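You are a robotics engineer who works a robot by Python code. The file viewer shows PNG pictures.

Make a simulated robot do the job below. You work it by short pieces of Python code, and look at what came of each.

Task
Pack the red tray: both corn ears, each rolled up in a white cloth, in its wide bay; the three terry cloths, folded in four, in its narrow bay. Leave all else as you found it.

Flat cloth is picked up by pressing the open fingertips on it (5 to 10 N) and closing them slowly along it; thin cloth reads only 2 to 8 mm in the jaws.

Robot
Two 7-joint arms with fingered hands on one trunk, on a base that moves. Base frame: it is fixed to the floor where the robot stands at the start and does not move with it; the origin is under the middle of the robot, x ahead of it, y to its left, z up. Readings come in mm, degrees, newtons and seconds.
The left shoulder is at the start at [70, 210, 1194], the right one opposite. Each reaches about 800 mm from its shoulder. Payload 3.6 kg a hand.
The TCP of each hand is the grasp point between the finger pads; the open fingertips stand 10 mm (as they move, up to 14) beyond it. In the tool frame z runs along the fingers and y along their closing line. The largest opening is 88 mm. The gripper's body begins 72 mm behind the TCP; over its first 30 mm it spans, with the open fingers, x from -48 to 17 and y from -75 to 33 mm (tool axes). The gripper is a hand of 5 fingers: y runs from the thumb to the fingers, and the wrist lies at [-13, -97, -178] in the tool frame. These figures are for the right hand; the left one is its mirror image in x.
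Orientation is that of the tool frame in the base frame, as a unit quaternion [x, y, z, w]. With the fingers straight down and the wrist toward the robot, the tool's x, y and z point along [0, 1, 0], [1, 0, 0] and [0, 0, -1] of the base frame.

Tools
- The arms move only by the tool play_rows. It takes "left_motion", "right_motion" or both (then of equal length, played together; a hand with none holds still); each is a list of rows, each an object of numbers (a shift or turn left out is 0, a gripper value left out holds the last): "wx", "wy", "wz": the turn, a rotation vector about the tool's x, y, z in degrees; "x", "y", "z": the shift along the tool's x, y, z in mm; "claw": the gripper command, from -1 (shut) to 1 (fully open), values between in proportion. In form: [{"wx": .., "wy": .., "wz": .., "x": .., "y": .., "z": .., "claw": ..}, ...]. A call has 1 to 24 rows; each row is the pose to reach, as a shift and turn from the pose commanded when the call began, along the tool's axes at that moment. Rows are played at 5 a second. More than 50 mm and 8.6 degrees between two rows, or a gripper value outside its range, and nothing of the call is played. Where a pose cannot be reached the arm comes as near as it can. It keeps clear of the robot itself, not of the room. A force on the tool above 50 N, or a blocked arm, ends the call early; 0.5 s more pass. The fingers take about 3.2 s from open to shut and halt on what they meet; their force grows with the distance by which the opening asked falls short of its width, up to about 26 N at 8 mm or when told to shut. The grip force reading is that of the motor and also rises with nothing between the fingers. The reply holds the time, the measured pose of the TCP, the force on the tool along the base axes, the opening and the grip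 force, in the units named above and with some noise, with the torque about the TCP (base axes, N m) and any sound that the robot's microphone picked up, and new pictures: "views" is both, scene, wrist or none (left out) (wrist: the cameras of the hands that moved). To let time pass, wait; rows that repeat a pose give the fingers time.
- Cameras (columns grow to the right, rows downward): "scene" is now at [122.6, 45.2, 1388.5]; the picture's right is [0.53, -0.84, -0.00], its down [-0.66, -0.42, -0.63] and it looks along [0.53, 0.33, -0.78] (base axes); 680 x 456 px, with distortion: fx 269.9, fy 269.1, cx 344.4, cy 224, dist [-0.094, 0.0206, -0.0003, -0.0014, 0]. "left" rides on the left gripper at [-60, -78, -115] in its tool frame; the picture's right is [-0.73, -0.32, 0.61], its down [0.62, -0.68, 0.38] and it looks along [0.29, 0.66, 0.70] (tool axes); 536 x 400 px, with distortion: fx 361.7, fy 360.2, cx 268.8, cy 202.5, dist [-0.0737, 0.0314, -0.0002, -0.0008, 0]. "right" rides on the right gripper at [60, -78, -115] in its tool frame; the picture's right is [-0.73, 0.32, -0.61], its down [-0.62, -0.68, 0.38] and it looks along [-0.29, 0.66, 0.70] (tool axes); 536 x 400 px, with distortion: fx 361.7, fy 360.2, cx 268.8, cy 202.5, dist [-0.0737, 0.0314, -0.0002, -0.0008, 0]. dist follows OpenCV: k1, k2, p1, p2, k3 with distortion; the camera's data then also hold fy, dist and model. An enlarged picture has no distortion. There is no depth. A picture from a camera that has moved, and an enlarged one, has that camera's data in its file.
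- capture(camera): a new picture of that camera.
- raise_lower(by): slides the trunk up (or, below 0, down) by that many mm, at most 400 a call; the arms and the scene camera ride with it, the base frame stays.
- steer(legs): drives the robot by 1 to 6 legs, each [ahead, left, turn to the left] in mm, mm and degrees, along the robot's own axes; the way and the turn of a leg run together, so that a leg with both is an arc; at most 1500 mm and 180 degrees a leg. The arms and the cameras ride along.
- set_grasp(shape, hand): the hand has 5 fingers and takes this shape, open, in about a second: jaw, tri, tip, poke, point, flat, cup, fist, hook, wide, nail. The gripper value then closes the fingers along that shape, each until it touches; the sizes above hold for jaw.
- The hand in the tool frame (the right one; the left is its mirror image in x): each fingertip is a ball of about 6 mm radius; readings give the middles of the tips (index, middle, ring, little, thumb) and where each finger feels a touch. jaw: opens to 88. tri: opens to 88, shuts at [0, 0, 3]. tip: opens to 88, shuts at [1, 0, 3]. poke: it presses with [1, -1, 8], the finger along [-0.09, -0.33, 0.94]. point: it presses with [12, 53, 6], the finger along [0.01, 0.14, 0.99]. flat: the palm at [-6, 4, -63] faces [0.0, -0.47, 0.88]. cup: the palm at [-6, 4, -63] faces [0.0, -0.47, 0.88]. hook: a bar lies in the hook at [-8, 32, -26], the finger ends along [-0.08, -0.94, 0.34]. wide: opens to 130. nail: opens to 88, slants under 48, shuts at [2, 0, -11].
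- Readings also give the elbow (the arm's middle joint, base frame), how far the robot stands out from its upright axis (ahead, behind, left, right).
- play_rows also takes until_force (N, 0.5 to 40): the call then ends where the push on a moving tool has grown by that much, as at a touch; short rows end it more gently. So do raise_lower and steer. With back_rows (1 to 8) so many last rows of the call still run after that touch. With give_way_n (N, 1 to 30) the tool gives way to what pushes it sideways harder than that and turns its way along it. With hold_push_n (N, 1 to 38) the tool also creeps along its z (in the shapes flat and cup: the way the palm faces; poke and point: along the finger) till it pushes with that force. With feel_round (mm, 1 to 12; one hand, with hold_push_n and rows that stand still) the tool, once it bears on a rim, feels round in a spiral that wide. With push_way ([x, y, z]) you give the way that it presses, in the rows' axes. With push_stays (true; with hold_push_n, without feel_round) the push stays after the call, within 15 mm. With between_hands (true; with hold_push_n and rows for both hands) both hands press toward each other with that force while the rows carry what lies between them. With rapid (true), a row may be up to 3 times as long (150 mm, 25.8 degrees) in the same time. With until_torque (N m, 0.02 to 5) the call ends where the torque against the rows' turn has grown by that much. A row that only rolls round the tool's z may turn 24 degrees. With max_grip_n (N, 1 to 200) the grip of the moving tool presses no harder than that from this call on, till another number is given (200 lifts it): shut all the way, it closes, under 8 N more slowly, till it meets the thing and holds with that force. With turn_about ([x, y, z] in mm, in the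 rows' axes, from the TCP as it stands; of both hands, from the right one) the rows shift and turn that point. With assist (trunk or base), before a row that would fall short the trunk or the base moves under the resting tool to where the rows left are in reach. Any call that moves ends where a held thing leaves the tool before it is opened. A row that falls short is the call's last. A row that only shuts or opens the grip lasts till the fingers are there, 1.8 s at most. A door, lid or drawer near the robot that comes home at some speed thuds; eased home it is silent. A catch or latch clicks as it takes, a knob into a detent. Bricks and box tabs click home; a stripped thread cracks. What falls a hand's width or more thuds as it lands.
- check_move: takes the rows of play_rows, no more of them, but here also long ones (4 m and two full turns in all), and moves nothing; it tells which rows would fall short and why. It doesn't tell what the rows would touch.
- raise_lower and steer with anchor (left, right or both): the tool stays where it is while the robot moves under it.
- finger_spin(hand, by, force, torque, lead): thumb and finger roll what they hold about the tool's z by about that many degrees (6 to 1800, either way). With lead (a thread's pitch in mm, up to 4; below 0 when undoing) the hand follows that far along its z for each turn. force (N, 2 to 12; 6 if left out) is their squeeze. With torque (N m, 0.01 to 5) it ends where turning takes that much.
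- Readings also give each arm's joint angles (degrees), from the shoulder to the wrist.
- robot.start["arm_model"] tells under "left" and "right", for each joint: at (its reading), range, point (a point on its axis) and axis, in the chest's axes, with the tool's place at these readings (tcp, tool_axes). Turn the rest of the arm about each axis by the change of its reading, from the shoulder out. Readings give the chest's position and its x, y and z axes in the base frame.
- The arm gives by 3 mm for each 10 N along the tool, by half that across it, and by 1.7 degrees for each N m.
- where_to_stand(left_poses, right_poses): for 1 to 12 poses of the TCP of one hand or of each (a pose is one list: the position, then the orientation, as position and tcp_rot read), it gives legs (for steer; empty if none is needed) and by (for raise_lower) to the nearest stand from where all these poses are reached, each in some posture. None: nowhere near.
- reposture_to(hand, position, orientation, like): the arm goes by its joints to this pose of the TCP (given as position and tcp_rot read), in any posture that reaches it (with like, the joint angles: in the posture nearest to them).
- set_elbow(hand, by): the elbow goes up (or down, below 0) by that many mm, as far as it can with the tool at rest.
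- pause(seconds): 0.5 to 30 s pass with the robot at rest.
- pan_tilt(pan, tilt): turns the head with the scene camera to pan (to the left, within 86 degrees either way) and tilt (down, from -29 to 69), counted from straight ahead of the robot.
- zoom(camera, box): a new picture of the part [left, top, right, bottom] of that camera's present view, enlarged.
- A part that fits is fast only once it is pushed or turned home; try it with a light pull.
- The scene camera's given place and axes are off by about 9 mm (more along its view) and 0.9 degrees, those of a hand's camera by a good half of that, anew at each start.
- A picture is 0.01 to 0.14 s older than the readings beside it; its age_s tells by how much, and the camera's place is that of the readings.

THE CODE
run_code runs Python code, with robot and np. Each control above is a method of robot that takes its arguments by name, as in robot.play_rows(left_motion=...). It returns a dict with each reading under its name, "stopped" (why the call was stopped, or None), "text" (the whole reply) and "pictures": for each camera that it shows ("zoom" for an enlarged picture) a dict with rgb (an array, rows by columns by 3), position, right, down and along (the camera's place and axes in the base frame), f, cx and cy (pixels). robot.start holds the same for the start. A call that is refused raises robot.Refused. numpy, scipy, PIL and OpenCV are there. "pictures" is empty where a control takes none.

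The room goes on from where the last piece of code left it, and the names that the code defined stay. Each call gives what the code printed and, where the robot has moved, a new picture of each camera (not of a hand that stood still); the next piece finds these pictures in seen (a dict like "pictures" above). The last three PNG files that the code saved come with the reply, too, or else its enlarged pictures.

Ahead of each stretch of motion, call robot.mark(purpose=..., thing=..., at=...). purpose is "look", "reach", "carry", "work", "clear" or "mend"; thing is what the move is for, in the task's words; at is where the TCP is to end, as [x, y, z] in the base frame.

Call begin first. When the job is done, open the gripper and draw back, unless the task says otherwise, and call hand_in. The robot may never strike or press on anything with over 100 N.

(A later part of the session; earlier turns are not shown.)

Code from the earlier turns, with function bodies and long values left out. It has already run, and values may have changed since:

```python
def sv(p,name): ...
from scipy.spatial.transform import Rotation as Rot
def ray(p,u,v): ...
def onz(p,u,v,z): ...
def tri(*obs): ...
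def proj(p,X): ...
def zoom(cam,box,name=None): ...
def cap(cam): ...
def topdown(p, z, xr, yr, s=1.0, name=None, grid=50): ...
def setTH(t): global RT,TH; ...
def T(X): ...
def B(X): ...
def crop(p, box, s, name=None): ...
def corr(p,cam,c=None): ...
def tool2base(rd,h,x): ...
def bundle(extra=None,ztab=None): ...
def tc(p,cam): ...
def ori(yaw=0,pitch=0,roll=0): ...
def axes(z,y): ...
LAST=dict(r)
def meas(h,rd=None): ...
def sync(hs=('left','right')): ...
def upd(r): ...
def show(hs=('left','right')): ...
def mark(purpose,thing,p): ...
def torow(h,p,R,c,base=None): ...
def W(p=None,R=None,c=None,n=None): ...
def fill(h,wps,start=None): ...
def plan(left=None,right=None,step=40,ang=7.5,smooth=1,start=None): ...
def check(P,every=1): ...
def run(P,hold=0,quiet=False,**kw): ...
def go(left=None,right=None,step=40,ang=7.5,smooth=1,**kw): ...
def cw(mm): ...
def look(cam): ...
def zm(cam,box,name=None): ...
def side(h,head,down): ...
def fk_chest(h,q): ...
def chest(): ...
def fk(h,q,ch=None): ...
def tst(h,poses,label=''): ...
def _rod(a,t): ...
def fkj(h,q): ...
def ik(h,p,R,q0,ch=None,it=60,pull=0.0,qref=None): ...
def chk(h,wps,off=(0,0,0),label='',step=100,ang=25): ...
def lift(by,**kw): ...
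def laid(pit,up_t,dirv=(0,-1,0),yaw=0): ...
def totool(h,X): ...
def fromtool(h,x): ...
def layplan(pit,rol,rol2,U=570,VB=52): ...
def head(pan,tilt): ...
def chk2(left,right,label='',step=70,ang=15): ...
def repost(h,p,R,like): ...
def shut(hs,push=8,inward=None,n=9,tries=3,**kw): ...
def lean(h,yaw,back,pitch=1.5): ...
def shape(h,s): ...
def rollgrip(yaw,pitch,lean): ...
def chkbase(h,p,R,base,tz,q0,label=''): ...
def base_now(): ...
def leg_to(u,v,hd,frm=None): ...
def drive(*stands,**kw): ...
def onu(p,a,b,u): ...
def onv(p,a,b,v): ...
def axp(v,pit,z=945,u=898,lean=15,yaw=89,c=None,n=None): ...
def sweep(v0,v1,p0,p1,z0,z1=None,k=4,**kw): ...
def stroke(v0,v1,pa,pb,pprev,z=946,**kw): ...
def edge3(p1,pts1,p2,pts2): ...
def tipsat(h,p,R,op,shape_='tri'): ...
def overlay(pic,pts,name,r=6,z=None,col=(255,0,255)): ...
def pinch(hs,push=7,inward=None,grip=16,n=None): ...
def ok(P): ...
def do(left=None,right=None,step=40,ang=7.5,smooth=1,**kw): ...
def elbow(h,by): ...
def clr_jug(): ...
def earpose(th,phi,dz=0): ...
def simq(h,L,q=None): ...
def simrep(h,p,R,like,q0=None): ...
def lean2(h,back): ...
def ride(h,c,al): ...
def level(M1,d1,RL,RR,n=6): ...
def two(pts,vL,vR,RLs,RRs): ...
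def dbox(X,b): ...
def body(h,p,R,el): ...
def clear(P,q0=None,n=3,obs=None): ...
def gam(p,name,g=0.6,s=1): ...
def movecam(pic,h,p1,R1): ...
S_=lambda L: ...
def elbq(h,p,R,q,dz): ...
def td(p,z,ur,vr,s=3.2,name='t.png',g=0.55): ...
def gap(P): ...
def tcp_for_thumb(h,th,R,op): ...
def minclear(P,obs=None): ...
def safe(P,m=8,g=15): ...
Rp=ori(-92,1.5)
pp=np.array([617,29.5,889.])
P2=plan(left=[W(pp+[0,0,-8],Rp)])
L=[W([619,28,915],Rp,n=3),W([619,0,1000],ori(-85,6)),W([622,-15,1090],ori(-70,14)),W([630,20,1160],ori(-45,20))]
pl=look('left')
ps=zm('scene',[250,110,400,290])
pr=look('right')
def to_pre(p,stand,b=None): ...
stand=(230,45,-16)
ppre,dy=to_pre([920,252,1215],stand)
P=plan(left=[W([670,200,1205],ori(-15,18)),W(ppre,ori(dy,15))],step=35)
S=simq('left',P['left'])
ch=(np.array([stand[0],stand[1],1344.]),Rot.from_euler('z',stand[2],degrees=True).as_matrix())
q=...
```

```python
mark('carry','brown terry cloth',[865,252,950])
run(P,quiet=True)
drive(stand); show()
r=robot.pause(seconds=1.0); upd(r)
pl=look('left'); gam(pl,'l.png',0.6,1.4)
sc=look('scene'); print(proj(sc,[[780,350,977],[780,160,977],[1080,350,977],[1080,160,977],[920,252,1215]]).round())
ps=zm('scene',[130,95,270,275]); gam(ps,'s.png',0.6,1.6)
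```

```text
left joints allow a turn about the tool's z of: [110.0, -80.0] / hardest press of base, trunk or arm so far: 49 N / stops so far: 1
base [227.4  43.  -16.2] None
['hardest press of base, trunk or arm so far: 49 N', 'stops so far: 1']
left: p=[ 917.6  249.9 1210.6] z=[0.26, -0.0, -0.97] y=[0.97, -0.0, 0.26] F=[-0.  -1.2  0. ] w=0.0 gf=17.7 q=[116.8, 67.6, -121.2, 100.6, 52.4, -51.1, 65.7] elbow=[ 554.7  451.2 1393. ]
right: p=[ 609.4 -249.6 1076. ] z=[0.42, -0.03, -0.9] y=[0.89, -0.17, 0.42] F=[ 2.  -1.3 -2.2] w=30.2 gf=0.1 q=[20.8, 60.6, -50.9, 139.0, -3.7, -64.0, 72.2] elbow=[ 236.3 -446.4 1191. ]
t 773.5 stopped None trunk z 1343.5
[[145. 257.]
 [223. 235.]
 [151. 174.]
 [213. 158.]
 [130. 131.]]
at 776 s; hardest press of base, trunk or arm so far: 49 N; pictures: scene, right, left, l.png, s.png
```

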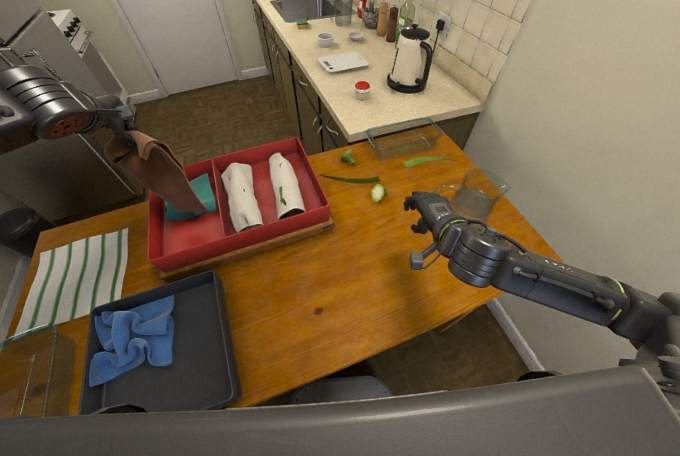

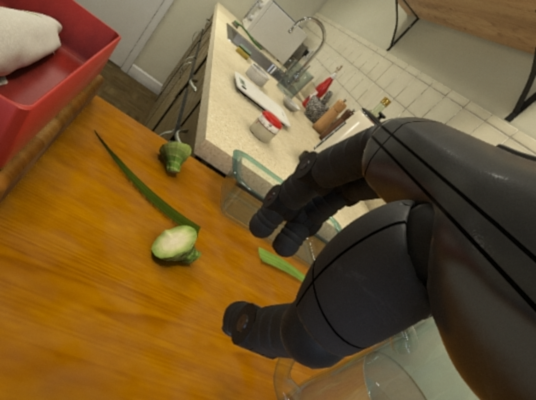

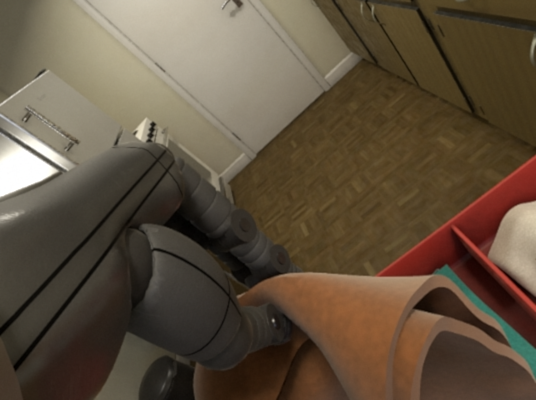

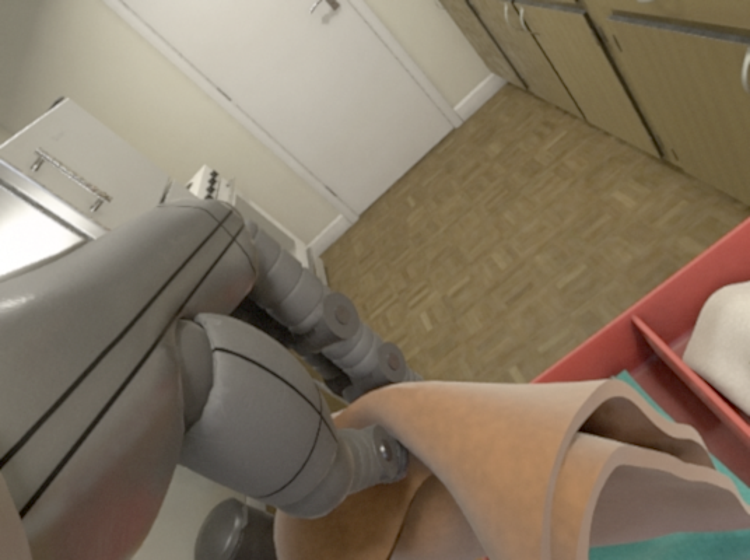

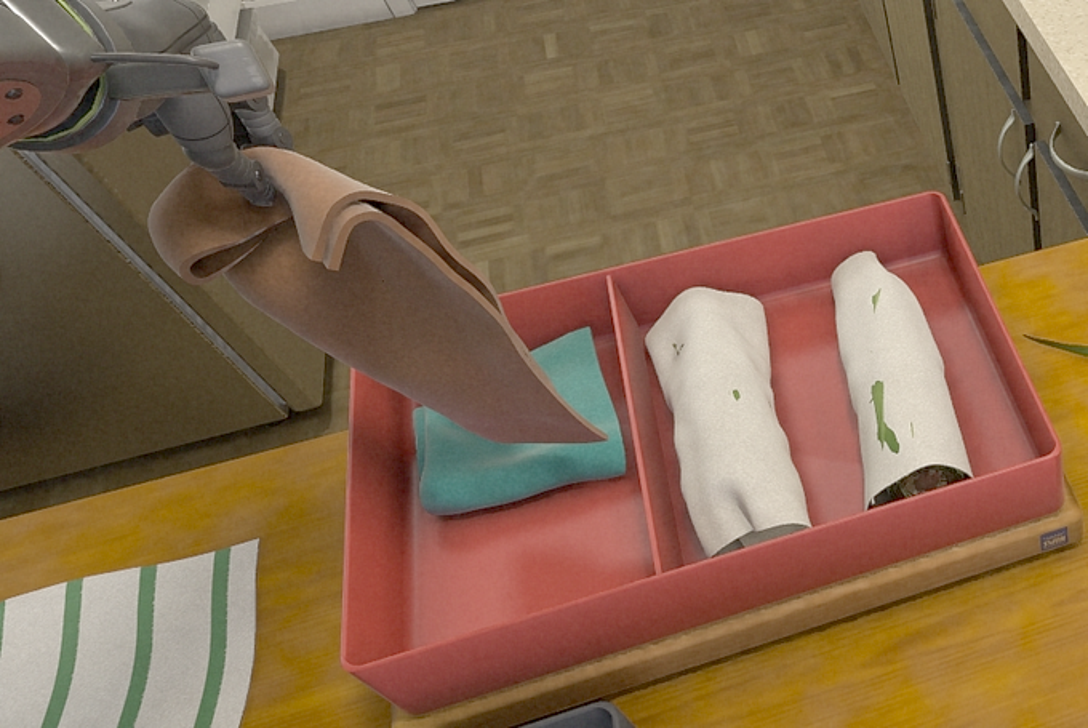

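```python
for u,v in [(607,441),(500,443),(420,400),(330,350),(235,285)]:
    print((u,v),[onz(ps,u/1.6,v/1.6,z).round() for z in (970,990,1010,1050,1100)])
print('green',[onz(ps,u/1.6,v/1.6,930).round() for u,v in [(425,508),(625,475),(590,328),(520,500)]])
print('rim',[onz(ps,u/1.6,v/1.6,977).round() for u,v in [(345,662),(658,575),(610,278)]])
z2=zm('scene',[150,160,230,235]); gam(z2,'s.png',0.5,1.5)
```

```text
(607, 441) [array([904., 181., 970.]), array([884., 175., 990.]), array([ 864.,  168., 1010.]), array([ 824.,  155., 1050.]), array([ 775.,  140., 1100.])]
(500, 443) [array([928., 252., 970.]), array([907., 243., 990.]), array([ 887.,  234., 1010.]), array([ 845.,  217., 1050.]), array([ 794.,  194., 1100.])]
(420, 400) [array([991., 306., 970.]), array([968., 295., 990.]), array([ 945.,  284., 1010.]), array([ 899.,  263., 1050.]), array([ 842.,  236., 1100.])]
(330, 350) [array([1068.,  370.,  970.]), array([1043.,  357.,  990.]), array([1017.,  344., 1010.]), array([ 966.,  318., 1050.]), array([ 902.,  285., 1100.])]
(235, 285) [array([1172.,  446.,  970.]), array([1143.,  430.,  990.]), array([1114.,  414., 1010.]), array([1055.,  383., 1050.]), array([ 982.,  343., 1100.])]
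green [array([924., 322., 930.]), array([905., 184., 930.]), array([1073.,  197.,  930.]), array([908., 258., 930.])]
rim [array([773., 341., 977.]), array([771., 157., 977.]), array([1068.,  163.,  977.])]
at 779 s; hardest press of base, trunk or arm so far: 49 N; pictures: s.png
```

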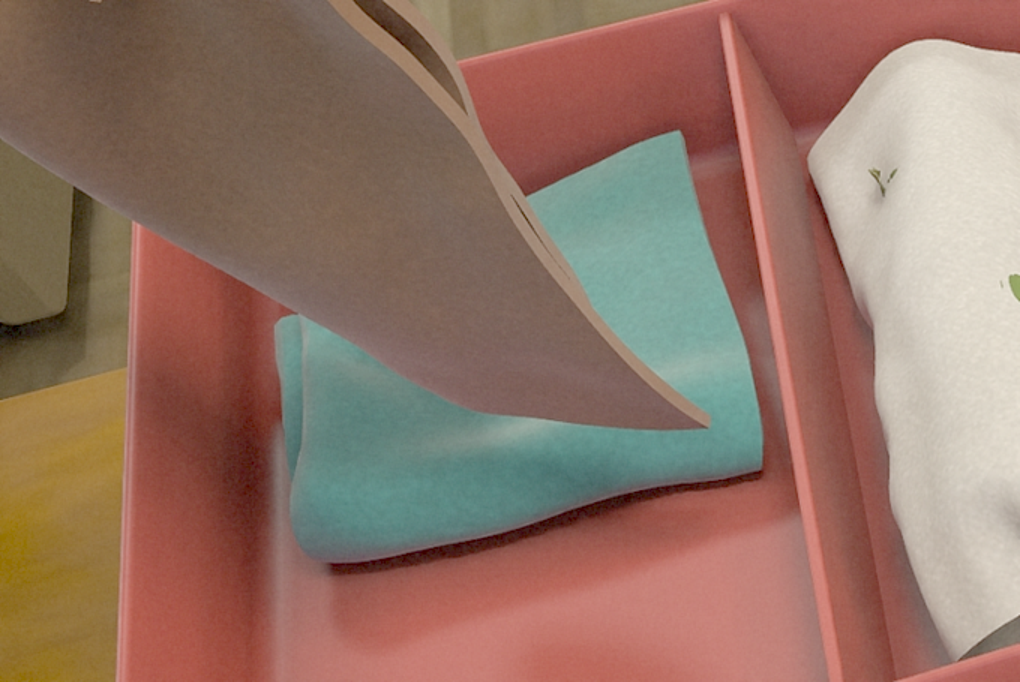

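```python
psA=ps; pA=meas('left')
P=plan(left=[W([905,256,1192],ori(27,15))],step=15,ang=5)
safe(P); run(P,hold=4)
ps=zm('scene',[130,110,240,265]); gam(ps,'s.png',0.55,1.7)
pl=look('left'); gam(pl,'l.png',0.6,1.2)
```

```text
left [(('knuck', 'trayL'), 262), (('palm', 'trayF'), 262), (('palm', 'div'), 268)]
gap (429, 'wrist', 'cam')
left_mean force: [0.76, -0.9, 0.12] / right_mean force: [1.65, -1.96, -1.51] / left joints allow a turn about the tool's z of: [140.0, -40.0] / hardest press of base, trunk or arm so far: 49 N / stops so far: 1
left: p=[ 905.8  255.4 1191. ] z=[0.23, 0.12, -0.97] y=[0.86, 0.43, 0.26] F=[ 0.5 -1.1  0.4] w=0.0 gf=18.4 q=[113.2, 59.6, -121.2, 102.0, 45.7, -75.3, 95.0] elbow=[ 584.5  420.1 1400. ]
t 782.6 stopped None trunk z 1343.9
at 783 s; hardest press of base, trunk or arm so far: 49 N; pictures: scene, left, s.png, l.png
```

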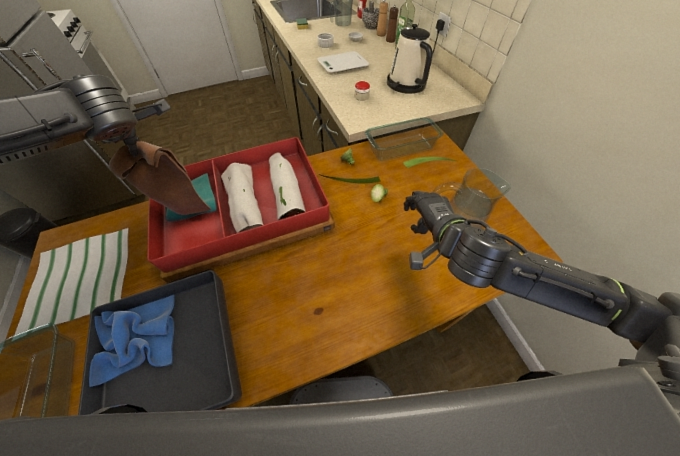

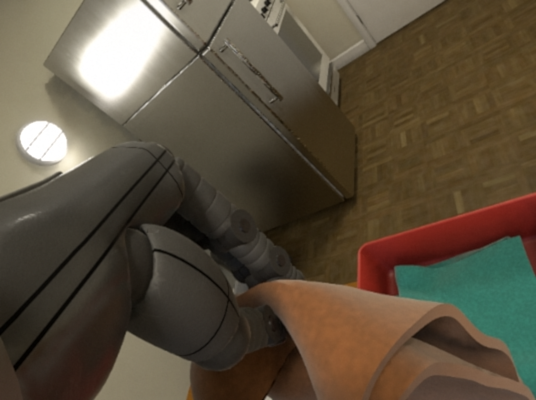

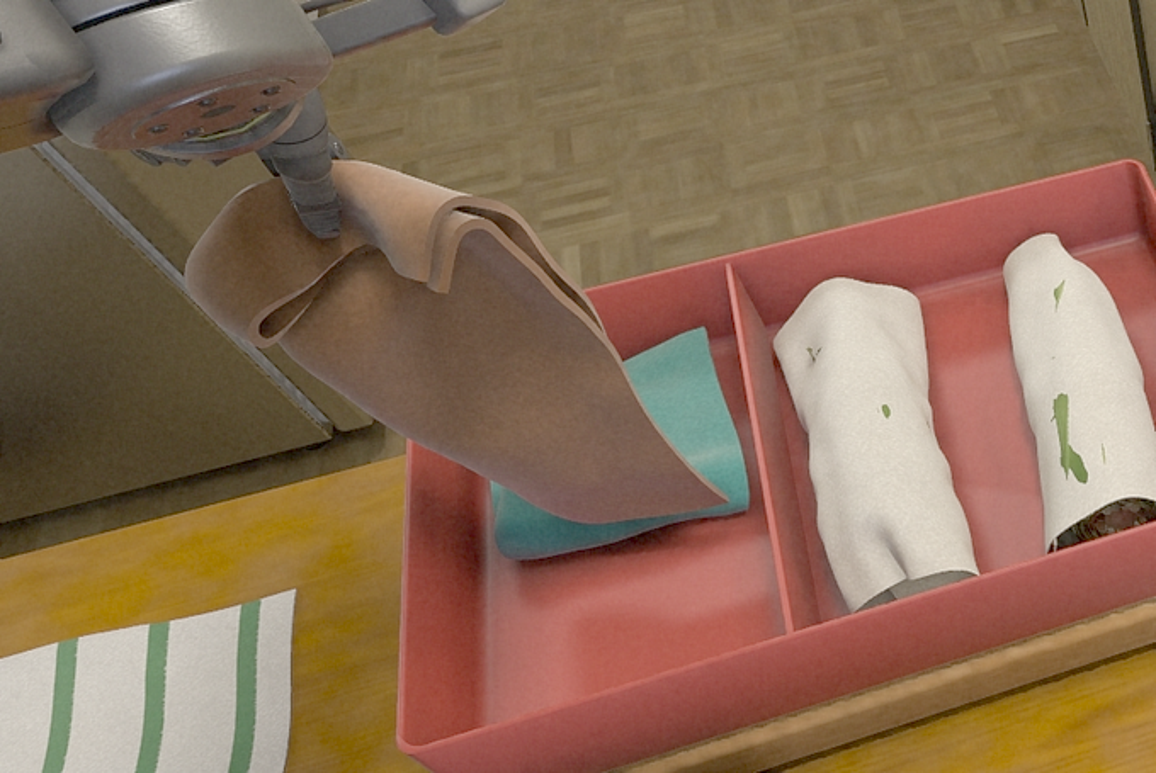

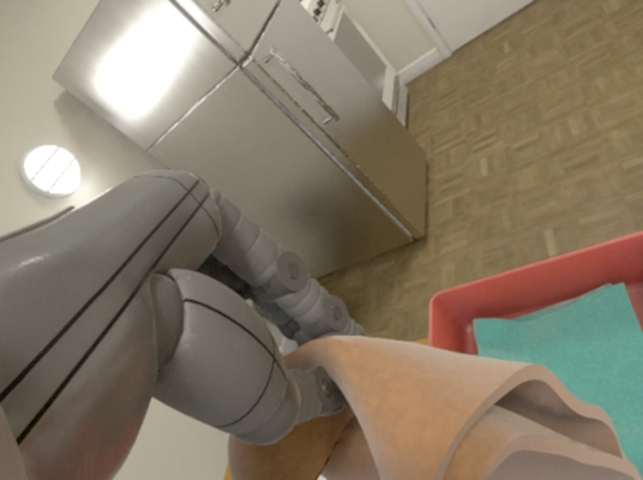

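```python
def moved(pic,A,Bp):
    "camera as if the thing stayed at pose B"
    Rd=Bp[1]*A[1].inv(); q=dict(pic)
    q['position']=Bp[0]+Rd.apply(np.array(pic['position'])-A[0])
    for k in ('right','down','along'): q[k]=Rd.apply(np.array(pic[k]))
    return q
pB=meas('left'); qa=moved(psA,pA,pB)
print(tri((qa,607/1.6,441/1.6),(ps,729/1.7,502/1.7)))
print(tri((qa,335/1.6,271/1.6),(ps,445/1.7,294/1.7)))
print(tri((qa,197/1.6,279/1.6),(ps,264/1.7,347/1.7)))
for u,v in [(729,502),(650,517),(590,524),(550,515),(500,487),(410,440),(340,392),(285,352)]:
    print((u,v),[onz(ps,u/1.7,v/1.7,z).round() for z in (950,970,1010,1050,1100)])
```

```text
(array([934.4, 201.2, 922.3]), [9.0, 9.0])
(array([ 872.9,  231.4, 1147.3]), [0.1, 0.1])
(array([ 858.2,  298. , 1150.1]), [1.6, 1.6])
(729, 502) [array([897., 188., 950.]), array([878., 181., 970.]), array([ 840.,  168., 1010.]), array([ 803.,  156., 1050.]), array([ 755.,  140., 1100.])]
(650, 517) [array([901., 231., 950.]), array([882., 223., 970.]), array([ 844.,  208., 1010.]), array([ 806.,  192., 1050.]), array([ 759.,  172., 1100.])]
(590, 524) [array([908., 264., 950.]), array([889., 255., 970.]), array([ 850.,  237., 1010.]), array([ 812.,  219., 1050.]), array([ 764.,  196., 1100.])]
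(550, 515) [array([923., 285., 950.]), array([903., 276., 970.]), array([ 864.,  256., 1010.]), array([ 824.,  237., 1050.]), array([ 775.,  212., 1100.])]
(500, 487) [array([955., 313., 950.]), array([934., 302., 970.]), array([ 892.,  281., 1010.]), array([ 851.,  259., 1050.]), array([ 799.,  233., 1100.])]
(410, 440) [array([1012.,  364.,  950.]), array([990., 352., 970.]), array([ 944.,  327., 1010.]), array([ 898.,  302., 1050.]), array([ 841.,  271., 1100.])]
(340, 392) [array([1070.,  407.,  950.]), array([1045.,  393.,  970.]), array([ 995.,  365., 1010.]), array([ 946.,  337., 1050.]), array([ 884.,  302., 1100.])]
(285, 352) [array([1119.,  442.,  950.]), array([1093.,  427.,  970.]), array([1040.,  397., 1010.]), array([ 987.,  367., 1050.]), array([ 921.,  329., 1100.])]
at 783 s; hardest press of base, trunk or arm so far: 49 N; pictures: none, as the robot has not moved
```

```python
Rr=ori(58,22); pr_=np.array([715,-110,1110.])
camp=pr_+Rr.apply([60,-78,-115])
fake=dict(position=camp,right=Rr.apply([-0.73,0.32,-0.61]),down=Rr.apply([-0.62,-0.68,0.38]),along=Rr.apply([-0.29,0.66,0.70]),f=361.7,cx=268.8,cy=202.5)
print(camp,proj(fake,[[900,190,950],[930,320,950],[790,190,940],[790,320,940],[905,255,1190],[1060,190,950]]).round())
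P=plan(right=[W(pr_,Rr)],step=35)
safe(P); print(simq('right',P['right'])[-1][0].round(0))
```

```text
[ 603.  -176.1 1187.4] [[207. 169.]
 [204. 123.]
 [133. 145.]
 [124.  86.]
 [314.  16.]
 [278. 199.]]
right [(('knuck', 'jug'), 100), (('palm', 'jug'), 107), (('heel', 'jug'), 130)]
gap (281, 'cam', 'knuck')
[ 69.  42. -81. 101. 101. -32. -32.]
at 783 s; hardest press of base, trunk or arm so far: 49 N; pictures: scene
```

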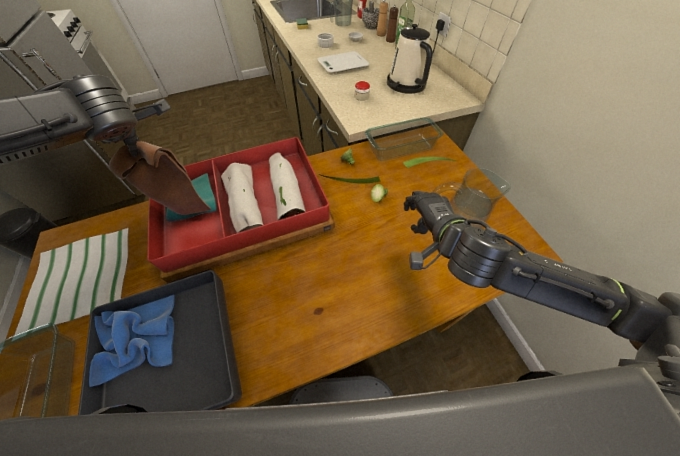

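```python
Rr=ori(52,22); pr_=np.array([745,-70,1115.])
P=plan(right=[W(pr_,Rr)],step=35)
safe(P)
mark('look','brown terry cloth',pr_)
run(P,hold=2)
pr=zm('right',[60,0,320,230]); gam(pr,'r.png',0.55,1.8)
ps=zm('scene',[130,110,240,265]); gam(ps,'s.png',0.55,1.7)
```

```text
right [(('knuck', 'jug'), 106), (('palm', 'jug'), 112), (('heel', 'jug'), 134)]
gap (237, 'cam', 'knuck')
left_mean force: [0.7, -0.93, -0.17] / right_mean force: [2.25, -1.25, -1.71] / right joints allow a turn about the tool's z of: [0.0, -110.0] / hardest press of base, trunk or arm so far: 49 N / stops so far: 1
right: p=[ 745.7  -70.5 1114.5] z=[0.23, 0.3, -0.93] y=[0.57, 0.73, 0.37] F=[ 2.  -1.7 -1.3] w=30.2 gf=0.1 q=[67.6, 34.2, -78.3, 98.7, 81.2, -32.8, -11.3] elbow=[ 433. -392. 1247.]
t 786.2 stopped None trunk z 1343.6
at 787 s; hardest press of base, trunk or arm so far: 49 N; pictures: scene, right, r.png, s.png
```

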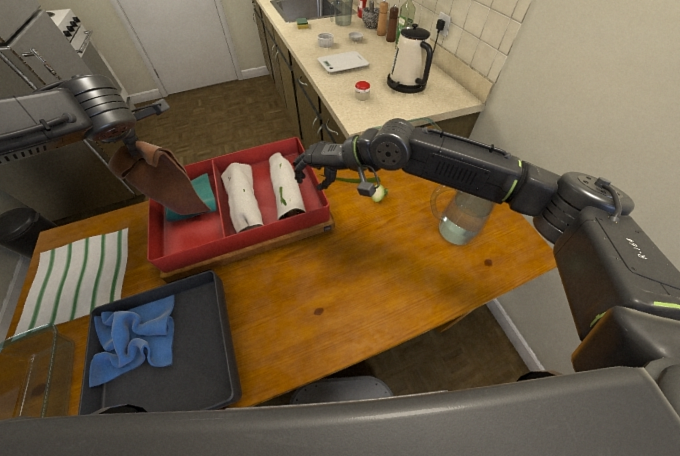

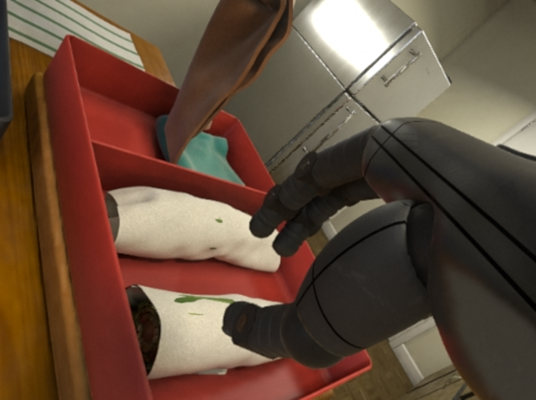

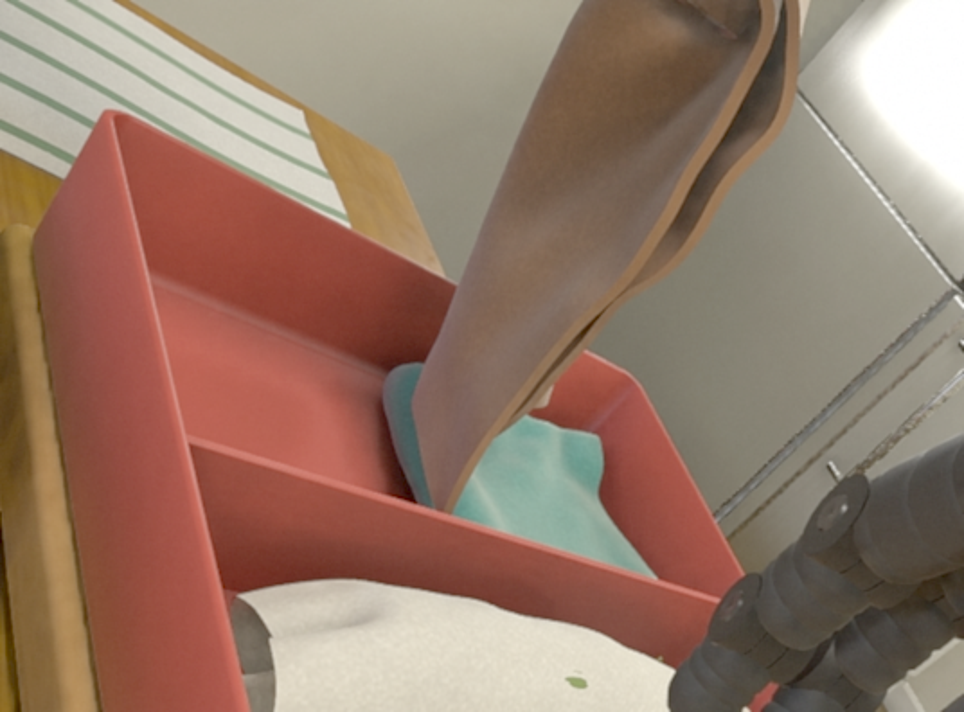

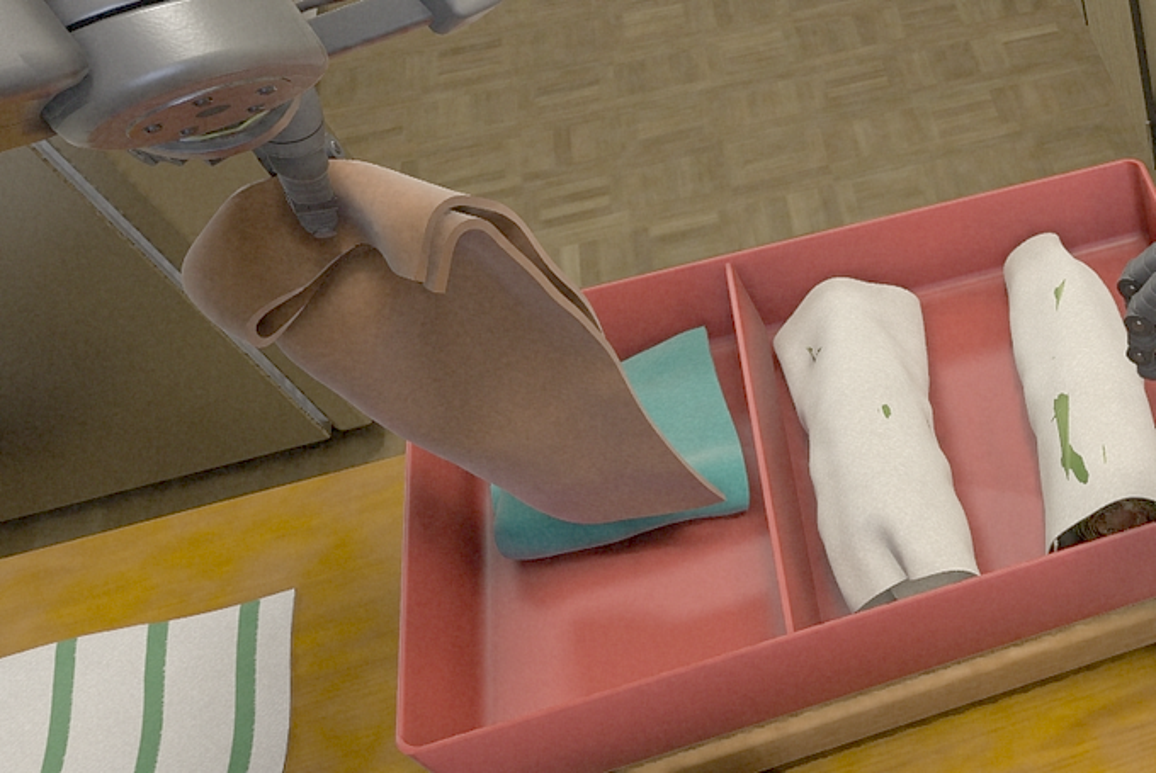

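```python
print('corner',tri((ps,726/1.7,501/1.7),(pr,446/1.8,518/1.8)))
print('divider near',tri((ps,789/1.7,634/1.7),(pr,190/1.8,440/1.8)))
print('tray corner',tri((ps,405/1.7,748/1.7),(pr,112/1.8,113/1.8)))
print(edge3(pr,[(428/1.8,490/1.8),(418/1.8,440/1.8),(412/1.8,403/1.8)],ps,[(726/1.7,501/1.7),(650/1.7,517/1.7),(590/1.7,524/1.7),(550/1.7,515/1.7),(500/1.7,487/1.7),(410/1.7,440/1.7)]))
for z in (950,965,980): print(z,onz(pr,550/1.8,403/1.8,z),onz(pr,412/1.8,403/1.8,z))
print(edge3(ps,[(690/1.7,468/1.7),(650/1.7,420/1.7),(615/1.7,355/1.7),(560/1.7,290/1.7)],pr,[(446/1.8,518/1.8),(485/1.8,440/1.8),(560/1.8,350/1.8),(630/1.8,265/1.8),(690/1.8,165/1.8),(760/1.8,50/1.8)]))
```

```text
corner (array([895.9, 187.7, 955.6]), [2.3, 2.3])
divider near (array([774.8, 158.1, 975.7]), [1.8, 1.8])
tray corner (array([768.3, 338.1, 979.7]), [0.7, 0.7])
[(array([886.2, 193.6, 963.2]), 0.0), (array([866.5, 193.3, 984.6]), 0.0), (array([ 845.9,  181.8, 1006.1]), 0.0)]
950 [1022.4  332.7  950. ] [910.3 273.8 950. ]
965 [998.2 304.4 965. ] [893.1 249.2 965. ]
980 [974.  276.1 980. ] [875.8 224.6 980. ]
[(array([894. , 194.2, 987. ]), 0.0), (array([ 892.8,  196.8, 1029.6]), 0.0), (array([ 886.2,  190.6, 1081.8]), 0.2), (array([ 877.4,  191.4, 1132.4]), 0.1)]
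at 787 s; hardest press of base, trunk or arm so far: 49 N; pictures: none, as the robot has not moved
```

```python
z1=zm('right',[150,70,250,170]); gam(z1,'r.png',0.5,2)
z2=zm('left',[360,250,536,400]); gam(z2,'l.png',0.5,1.6)
z3=zm('scene',[150,160,230,235]); gam(z3,'s.png',0.45,1.5)
```

```text
at 788 s; hardest press of base, trunk or arm so far: 49 N; pictures: r.png, l.png, s.png
```

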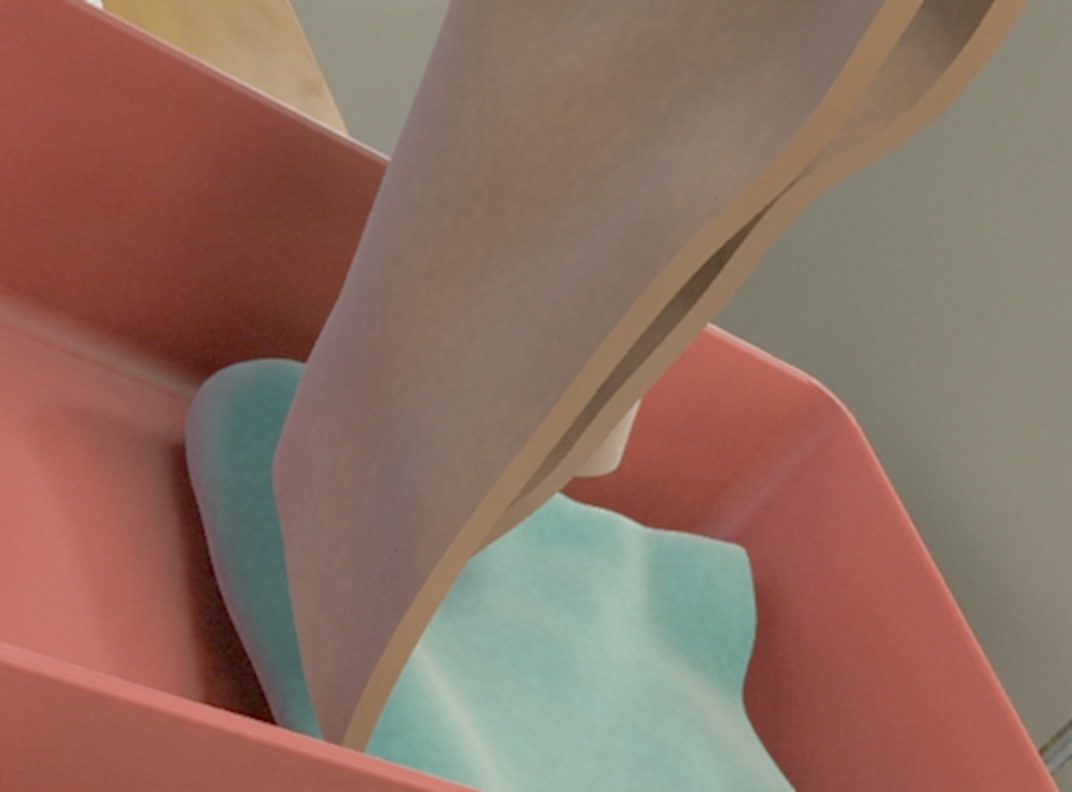

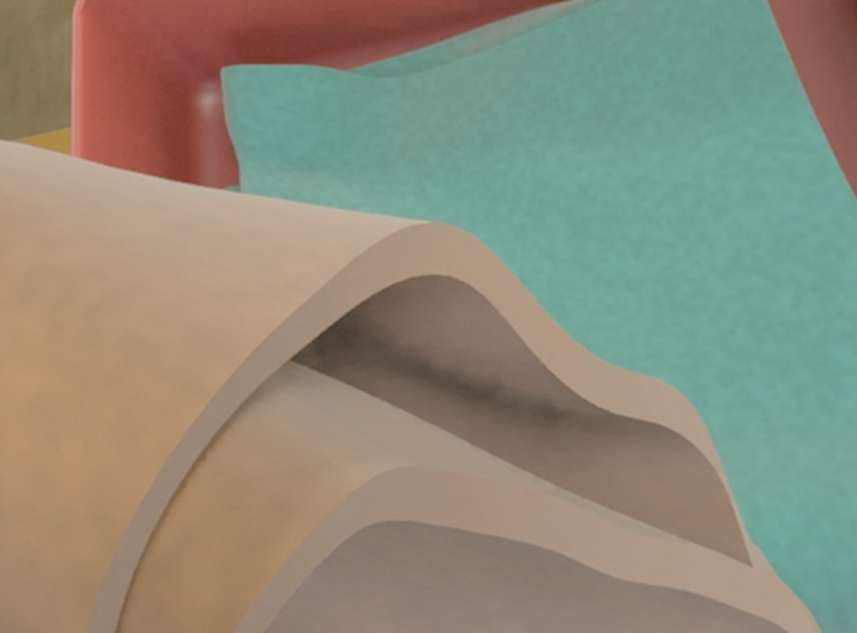

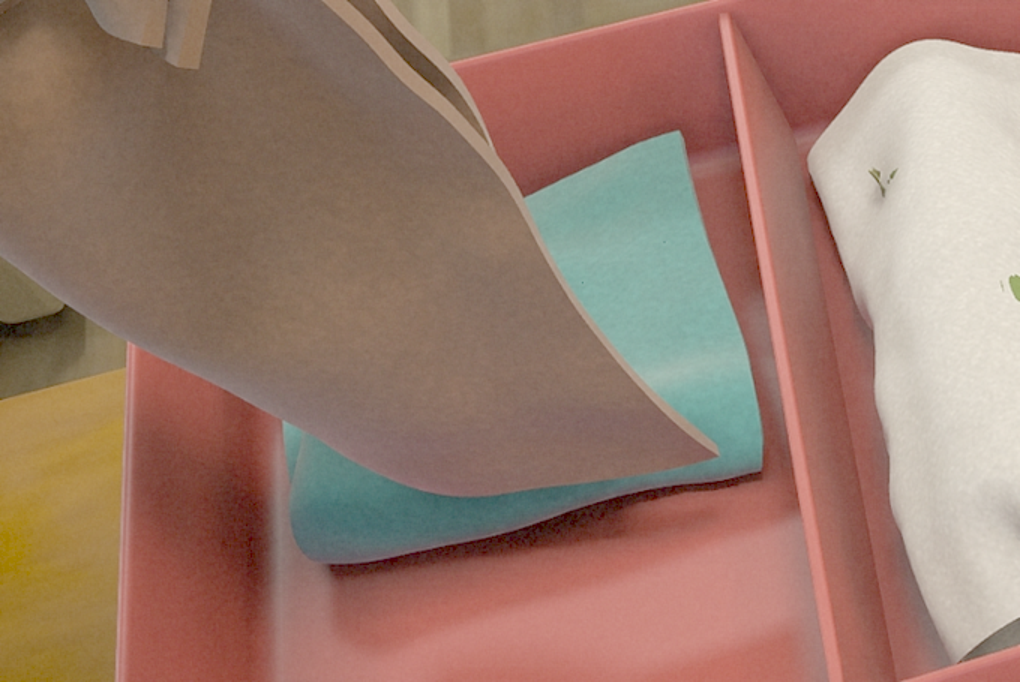

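```python
L=[W([928,256,1190],ori(30,18)),W([927,256,1176],ori(30,18),n=2),W([880,256,1168],ori(25,18)),W([840,256,1150],ori(18,18)),W([812,256,1118],ori(12,17))]
P=plan(left=L,step=13,ang=4)
safe(P); print([s[0].round(0) for s in simq('left',P['left'])][::4])
mark('work','brown terry cloth',[892,255,955])
run(P,hold=2)
pr=zm('right',[60,0,320,230]); gam(pr,'r.png',0.55,1.8)
ps=zm('scene',[110,140,240,275]); gam(ps,'s.png',0.55,1.7)
```

```text
left [(('palm', 'trayF'), 179), (('knuck', 'trayF'), 180), (('knuck', 'trayL'), 188)]
gap (219, 'cam', 'knuck')
[array([ 112.,   57., -121.,   99.,   44.,  -76.,   97.]), array([ 110.,   57., -122.,  100.,   41.,  -76.,  101.]), array([ 112.,   65., -124.,  114.,   35.,  -76.,  101.]), array([ 111.,   73., -127.,  123.,   28.,  -73.,  100.])]
left_mean force: [0.87, -1.38, 0.08] / right_mean force: [2.19, -0.82, -1.45] / left joints allow a turn about the tool's z of: [50.0, -20.0] / hardest press of base, trunk or arm so far: 49 N / stops so far: 1
left: p=[ 812.8  256.5 1117.4] z=[0.28, 0.06, -0.96] y=[0.94, 0.2, 0.29] F=[ 0.6 -1.5  0.1] w=0.0 gf=18.4 q=[107.7, 75.9, -127.0, 125.7, 24.2, -70.0, 98.6] elbow=[ 528.   478.3 1357. ]
t 791.0 stopped None trunk z 1344.0
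at 791 s; hardest press of base, trunk or arm so far: 49 N; pictures: scene, left, r.png, s.png
```

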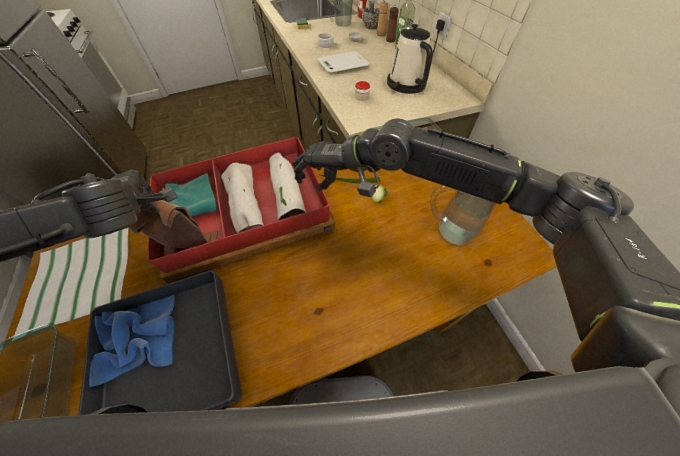

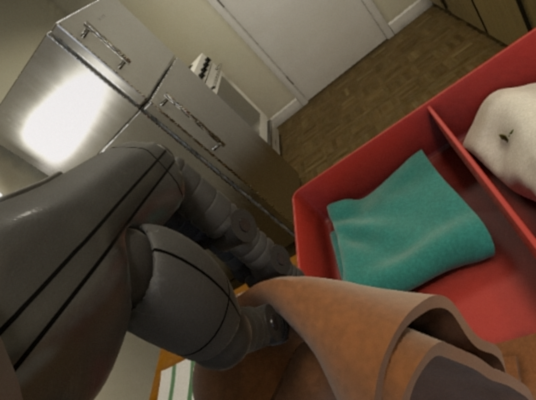

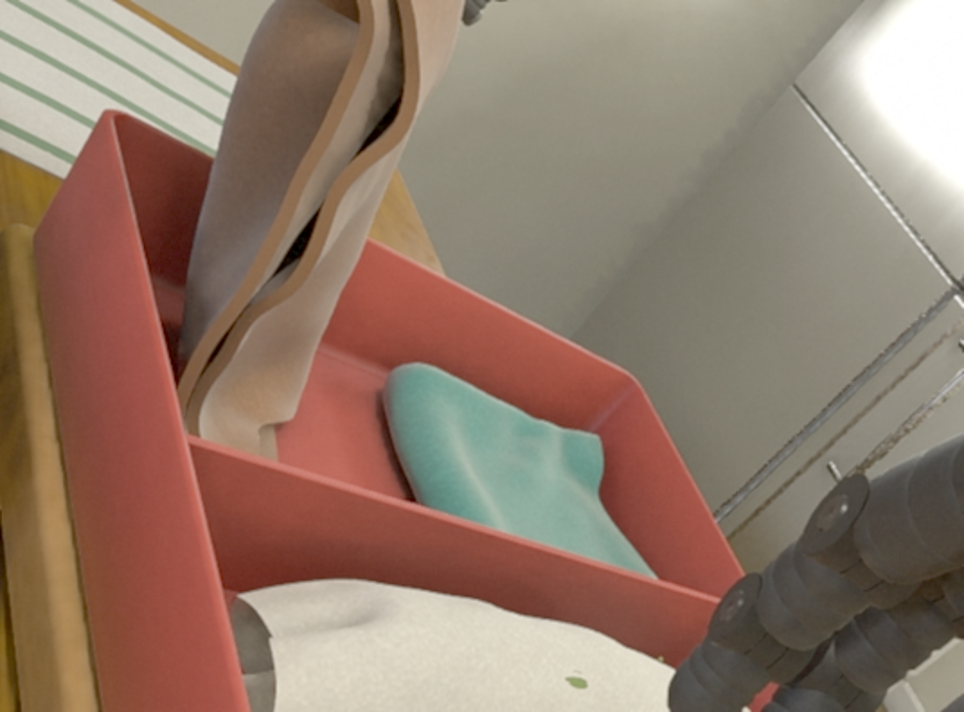

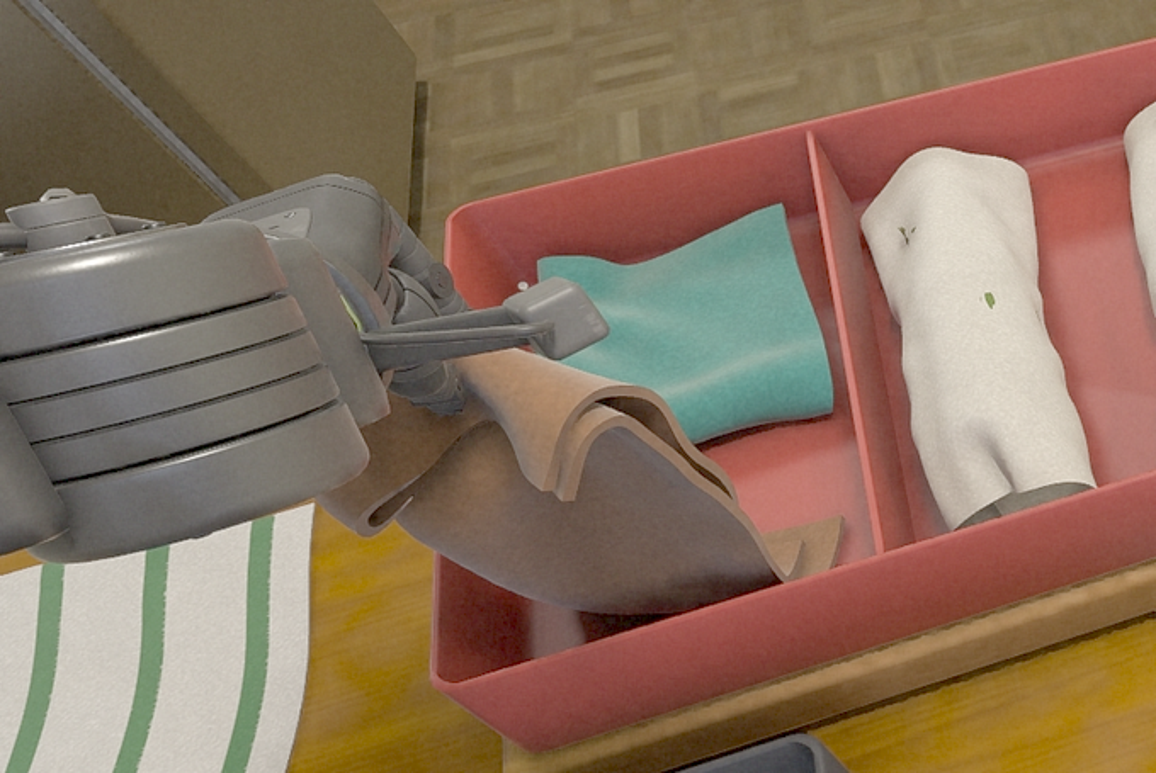

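```python
print('corners',onz(ps,843/1.7,516/1.7,918),onz(ps,800/1.7,541/1.7,925))
L=[W([850,256,1124],ori(12,17)),W([897,256,1124],ori(12,17))]
P=plan(left=L,step=11,ang=4)
safe(P)
run(P,hold=2)
pr=zm('right',[60,0,320,230]); gam(pr,'r.png',0.55,1.8)
ps=zm('scene',[110,140,240,275]); gam(ps,'s.png',0.55,1.7)
```

```text
corners [845.9 188.3 918. ] [832.4 207.6 925. ]
left [(('palm', 'trayF'), 181), (('knuck', 'trayF'), 182), (('knuck', 'trayL'), 190)]
gap (228, 'cam', 'knuck')
left_mean force: [1.16, -1.15, -0.23] / right_mean force: [2.02, -1.01, -1.59] / left joints allow a turn about the tool's z of: [40.0, -80.0] / hardest press of base, trunk or arm so far: 49 N / stops so far: 1
left: p=[ 898.6  255.8 1122.8] z=[0.28, 0.06, -0.96] y=[0.94, 0.2, 0.29] F=[ 0.2 -1.3 -0.4] w=0.0 gf=18.0 q=[104.7, 66.0, -122.6, 106.0, 31.4, -59.8, 93.6] elbow=[ 568.1  443.3 1366. ]
t 793.5 stopped None trunk z 1344.0
at 794 s; hardest press of base, trunk or arm so far: 49 N; pictures: scene, left, r.png, s.png
```

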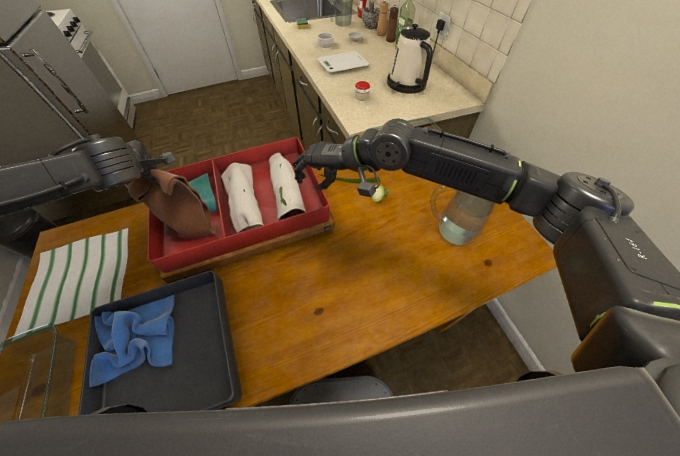

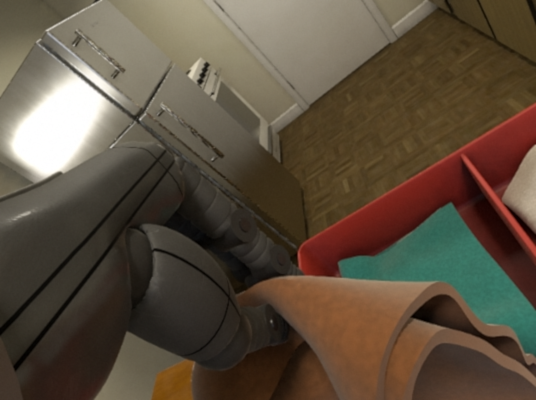

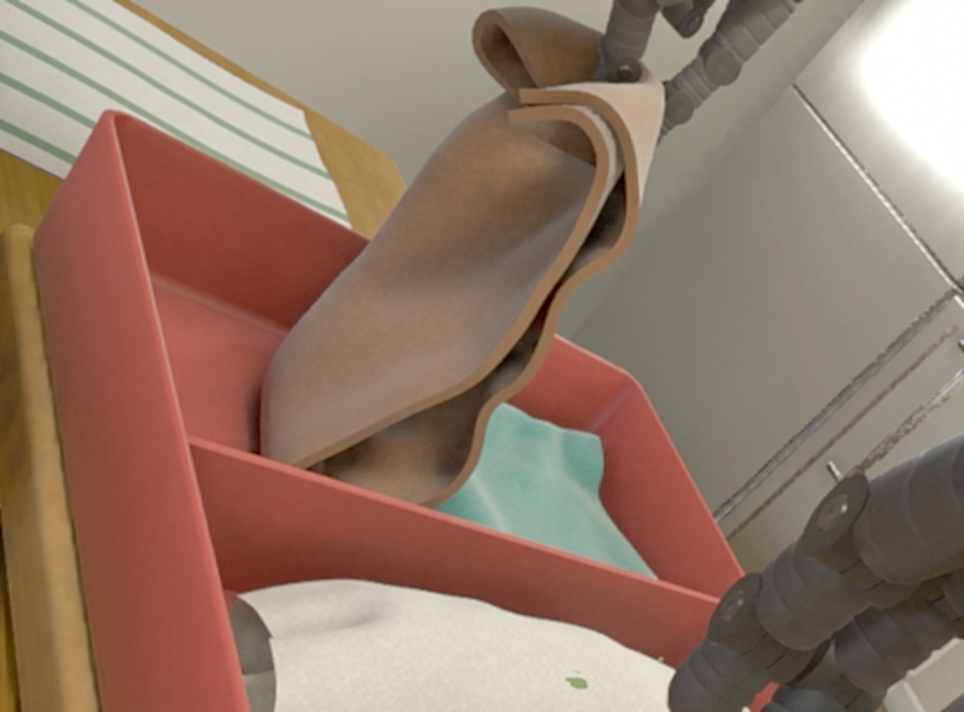

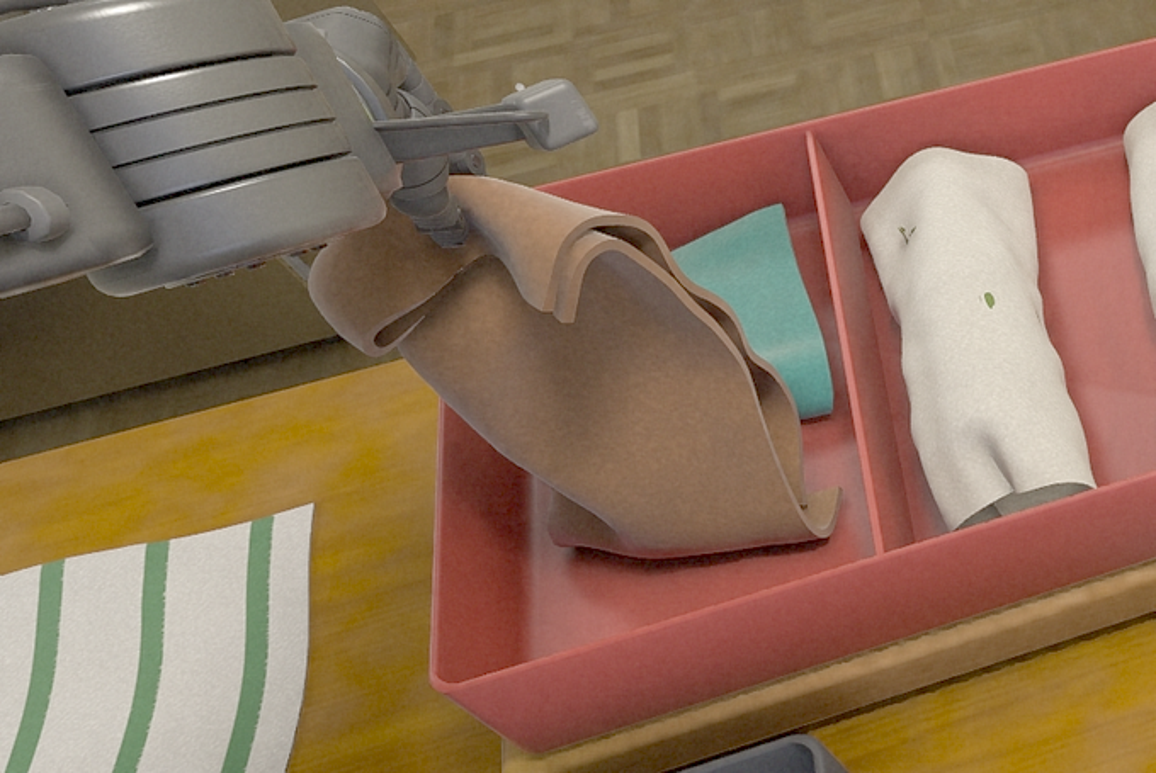

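```python
show()
pr=zm('right',[100,20,280,180]); gam(pr,'r.png',0.5,1.8)
ps=zm('scene',[140,175,235,260]); gam(ps,'s.png',0.5,1.8)
td(ps,920,(760,980),(150,360),s=4)
```

```text
left: p=[ 898.6  255.8 1122.8] z=[0.28, 0.06, -0.96] y=[0.94, 0.2, 0.29] F=[ 0.2 -1.3 -0.4] w=0.0 gf=18.0 q=[104.7, 66.0, -122.6, 106.0, 31.4, -59.8, 93.6] elbow=[ 568.1  443.3 1366. ]
right: p=[ 745.9  -70.6 1114.4] z=[0.23, 0.3, -0.93] y=[0.57, 0.73, 0.37] F=[ 1.6 -1.8 -1.6] w=30.2 gf=0.1 q=[67.6, 34.2, -78.3, 98.7, 81.2, -32.8, -11.3] elbow=[ 433. -392. 1247.]
t 793.5 stopped None trunk z 1344.0
at 794 s; hardest press of base, trunk or arm so far: 49 N; pictures: r.png, s.png, t.png
```

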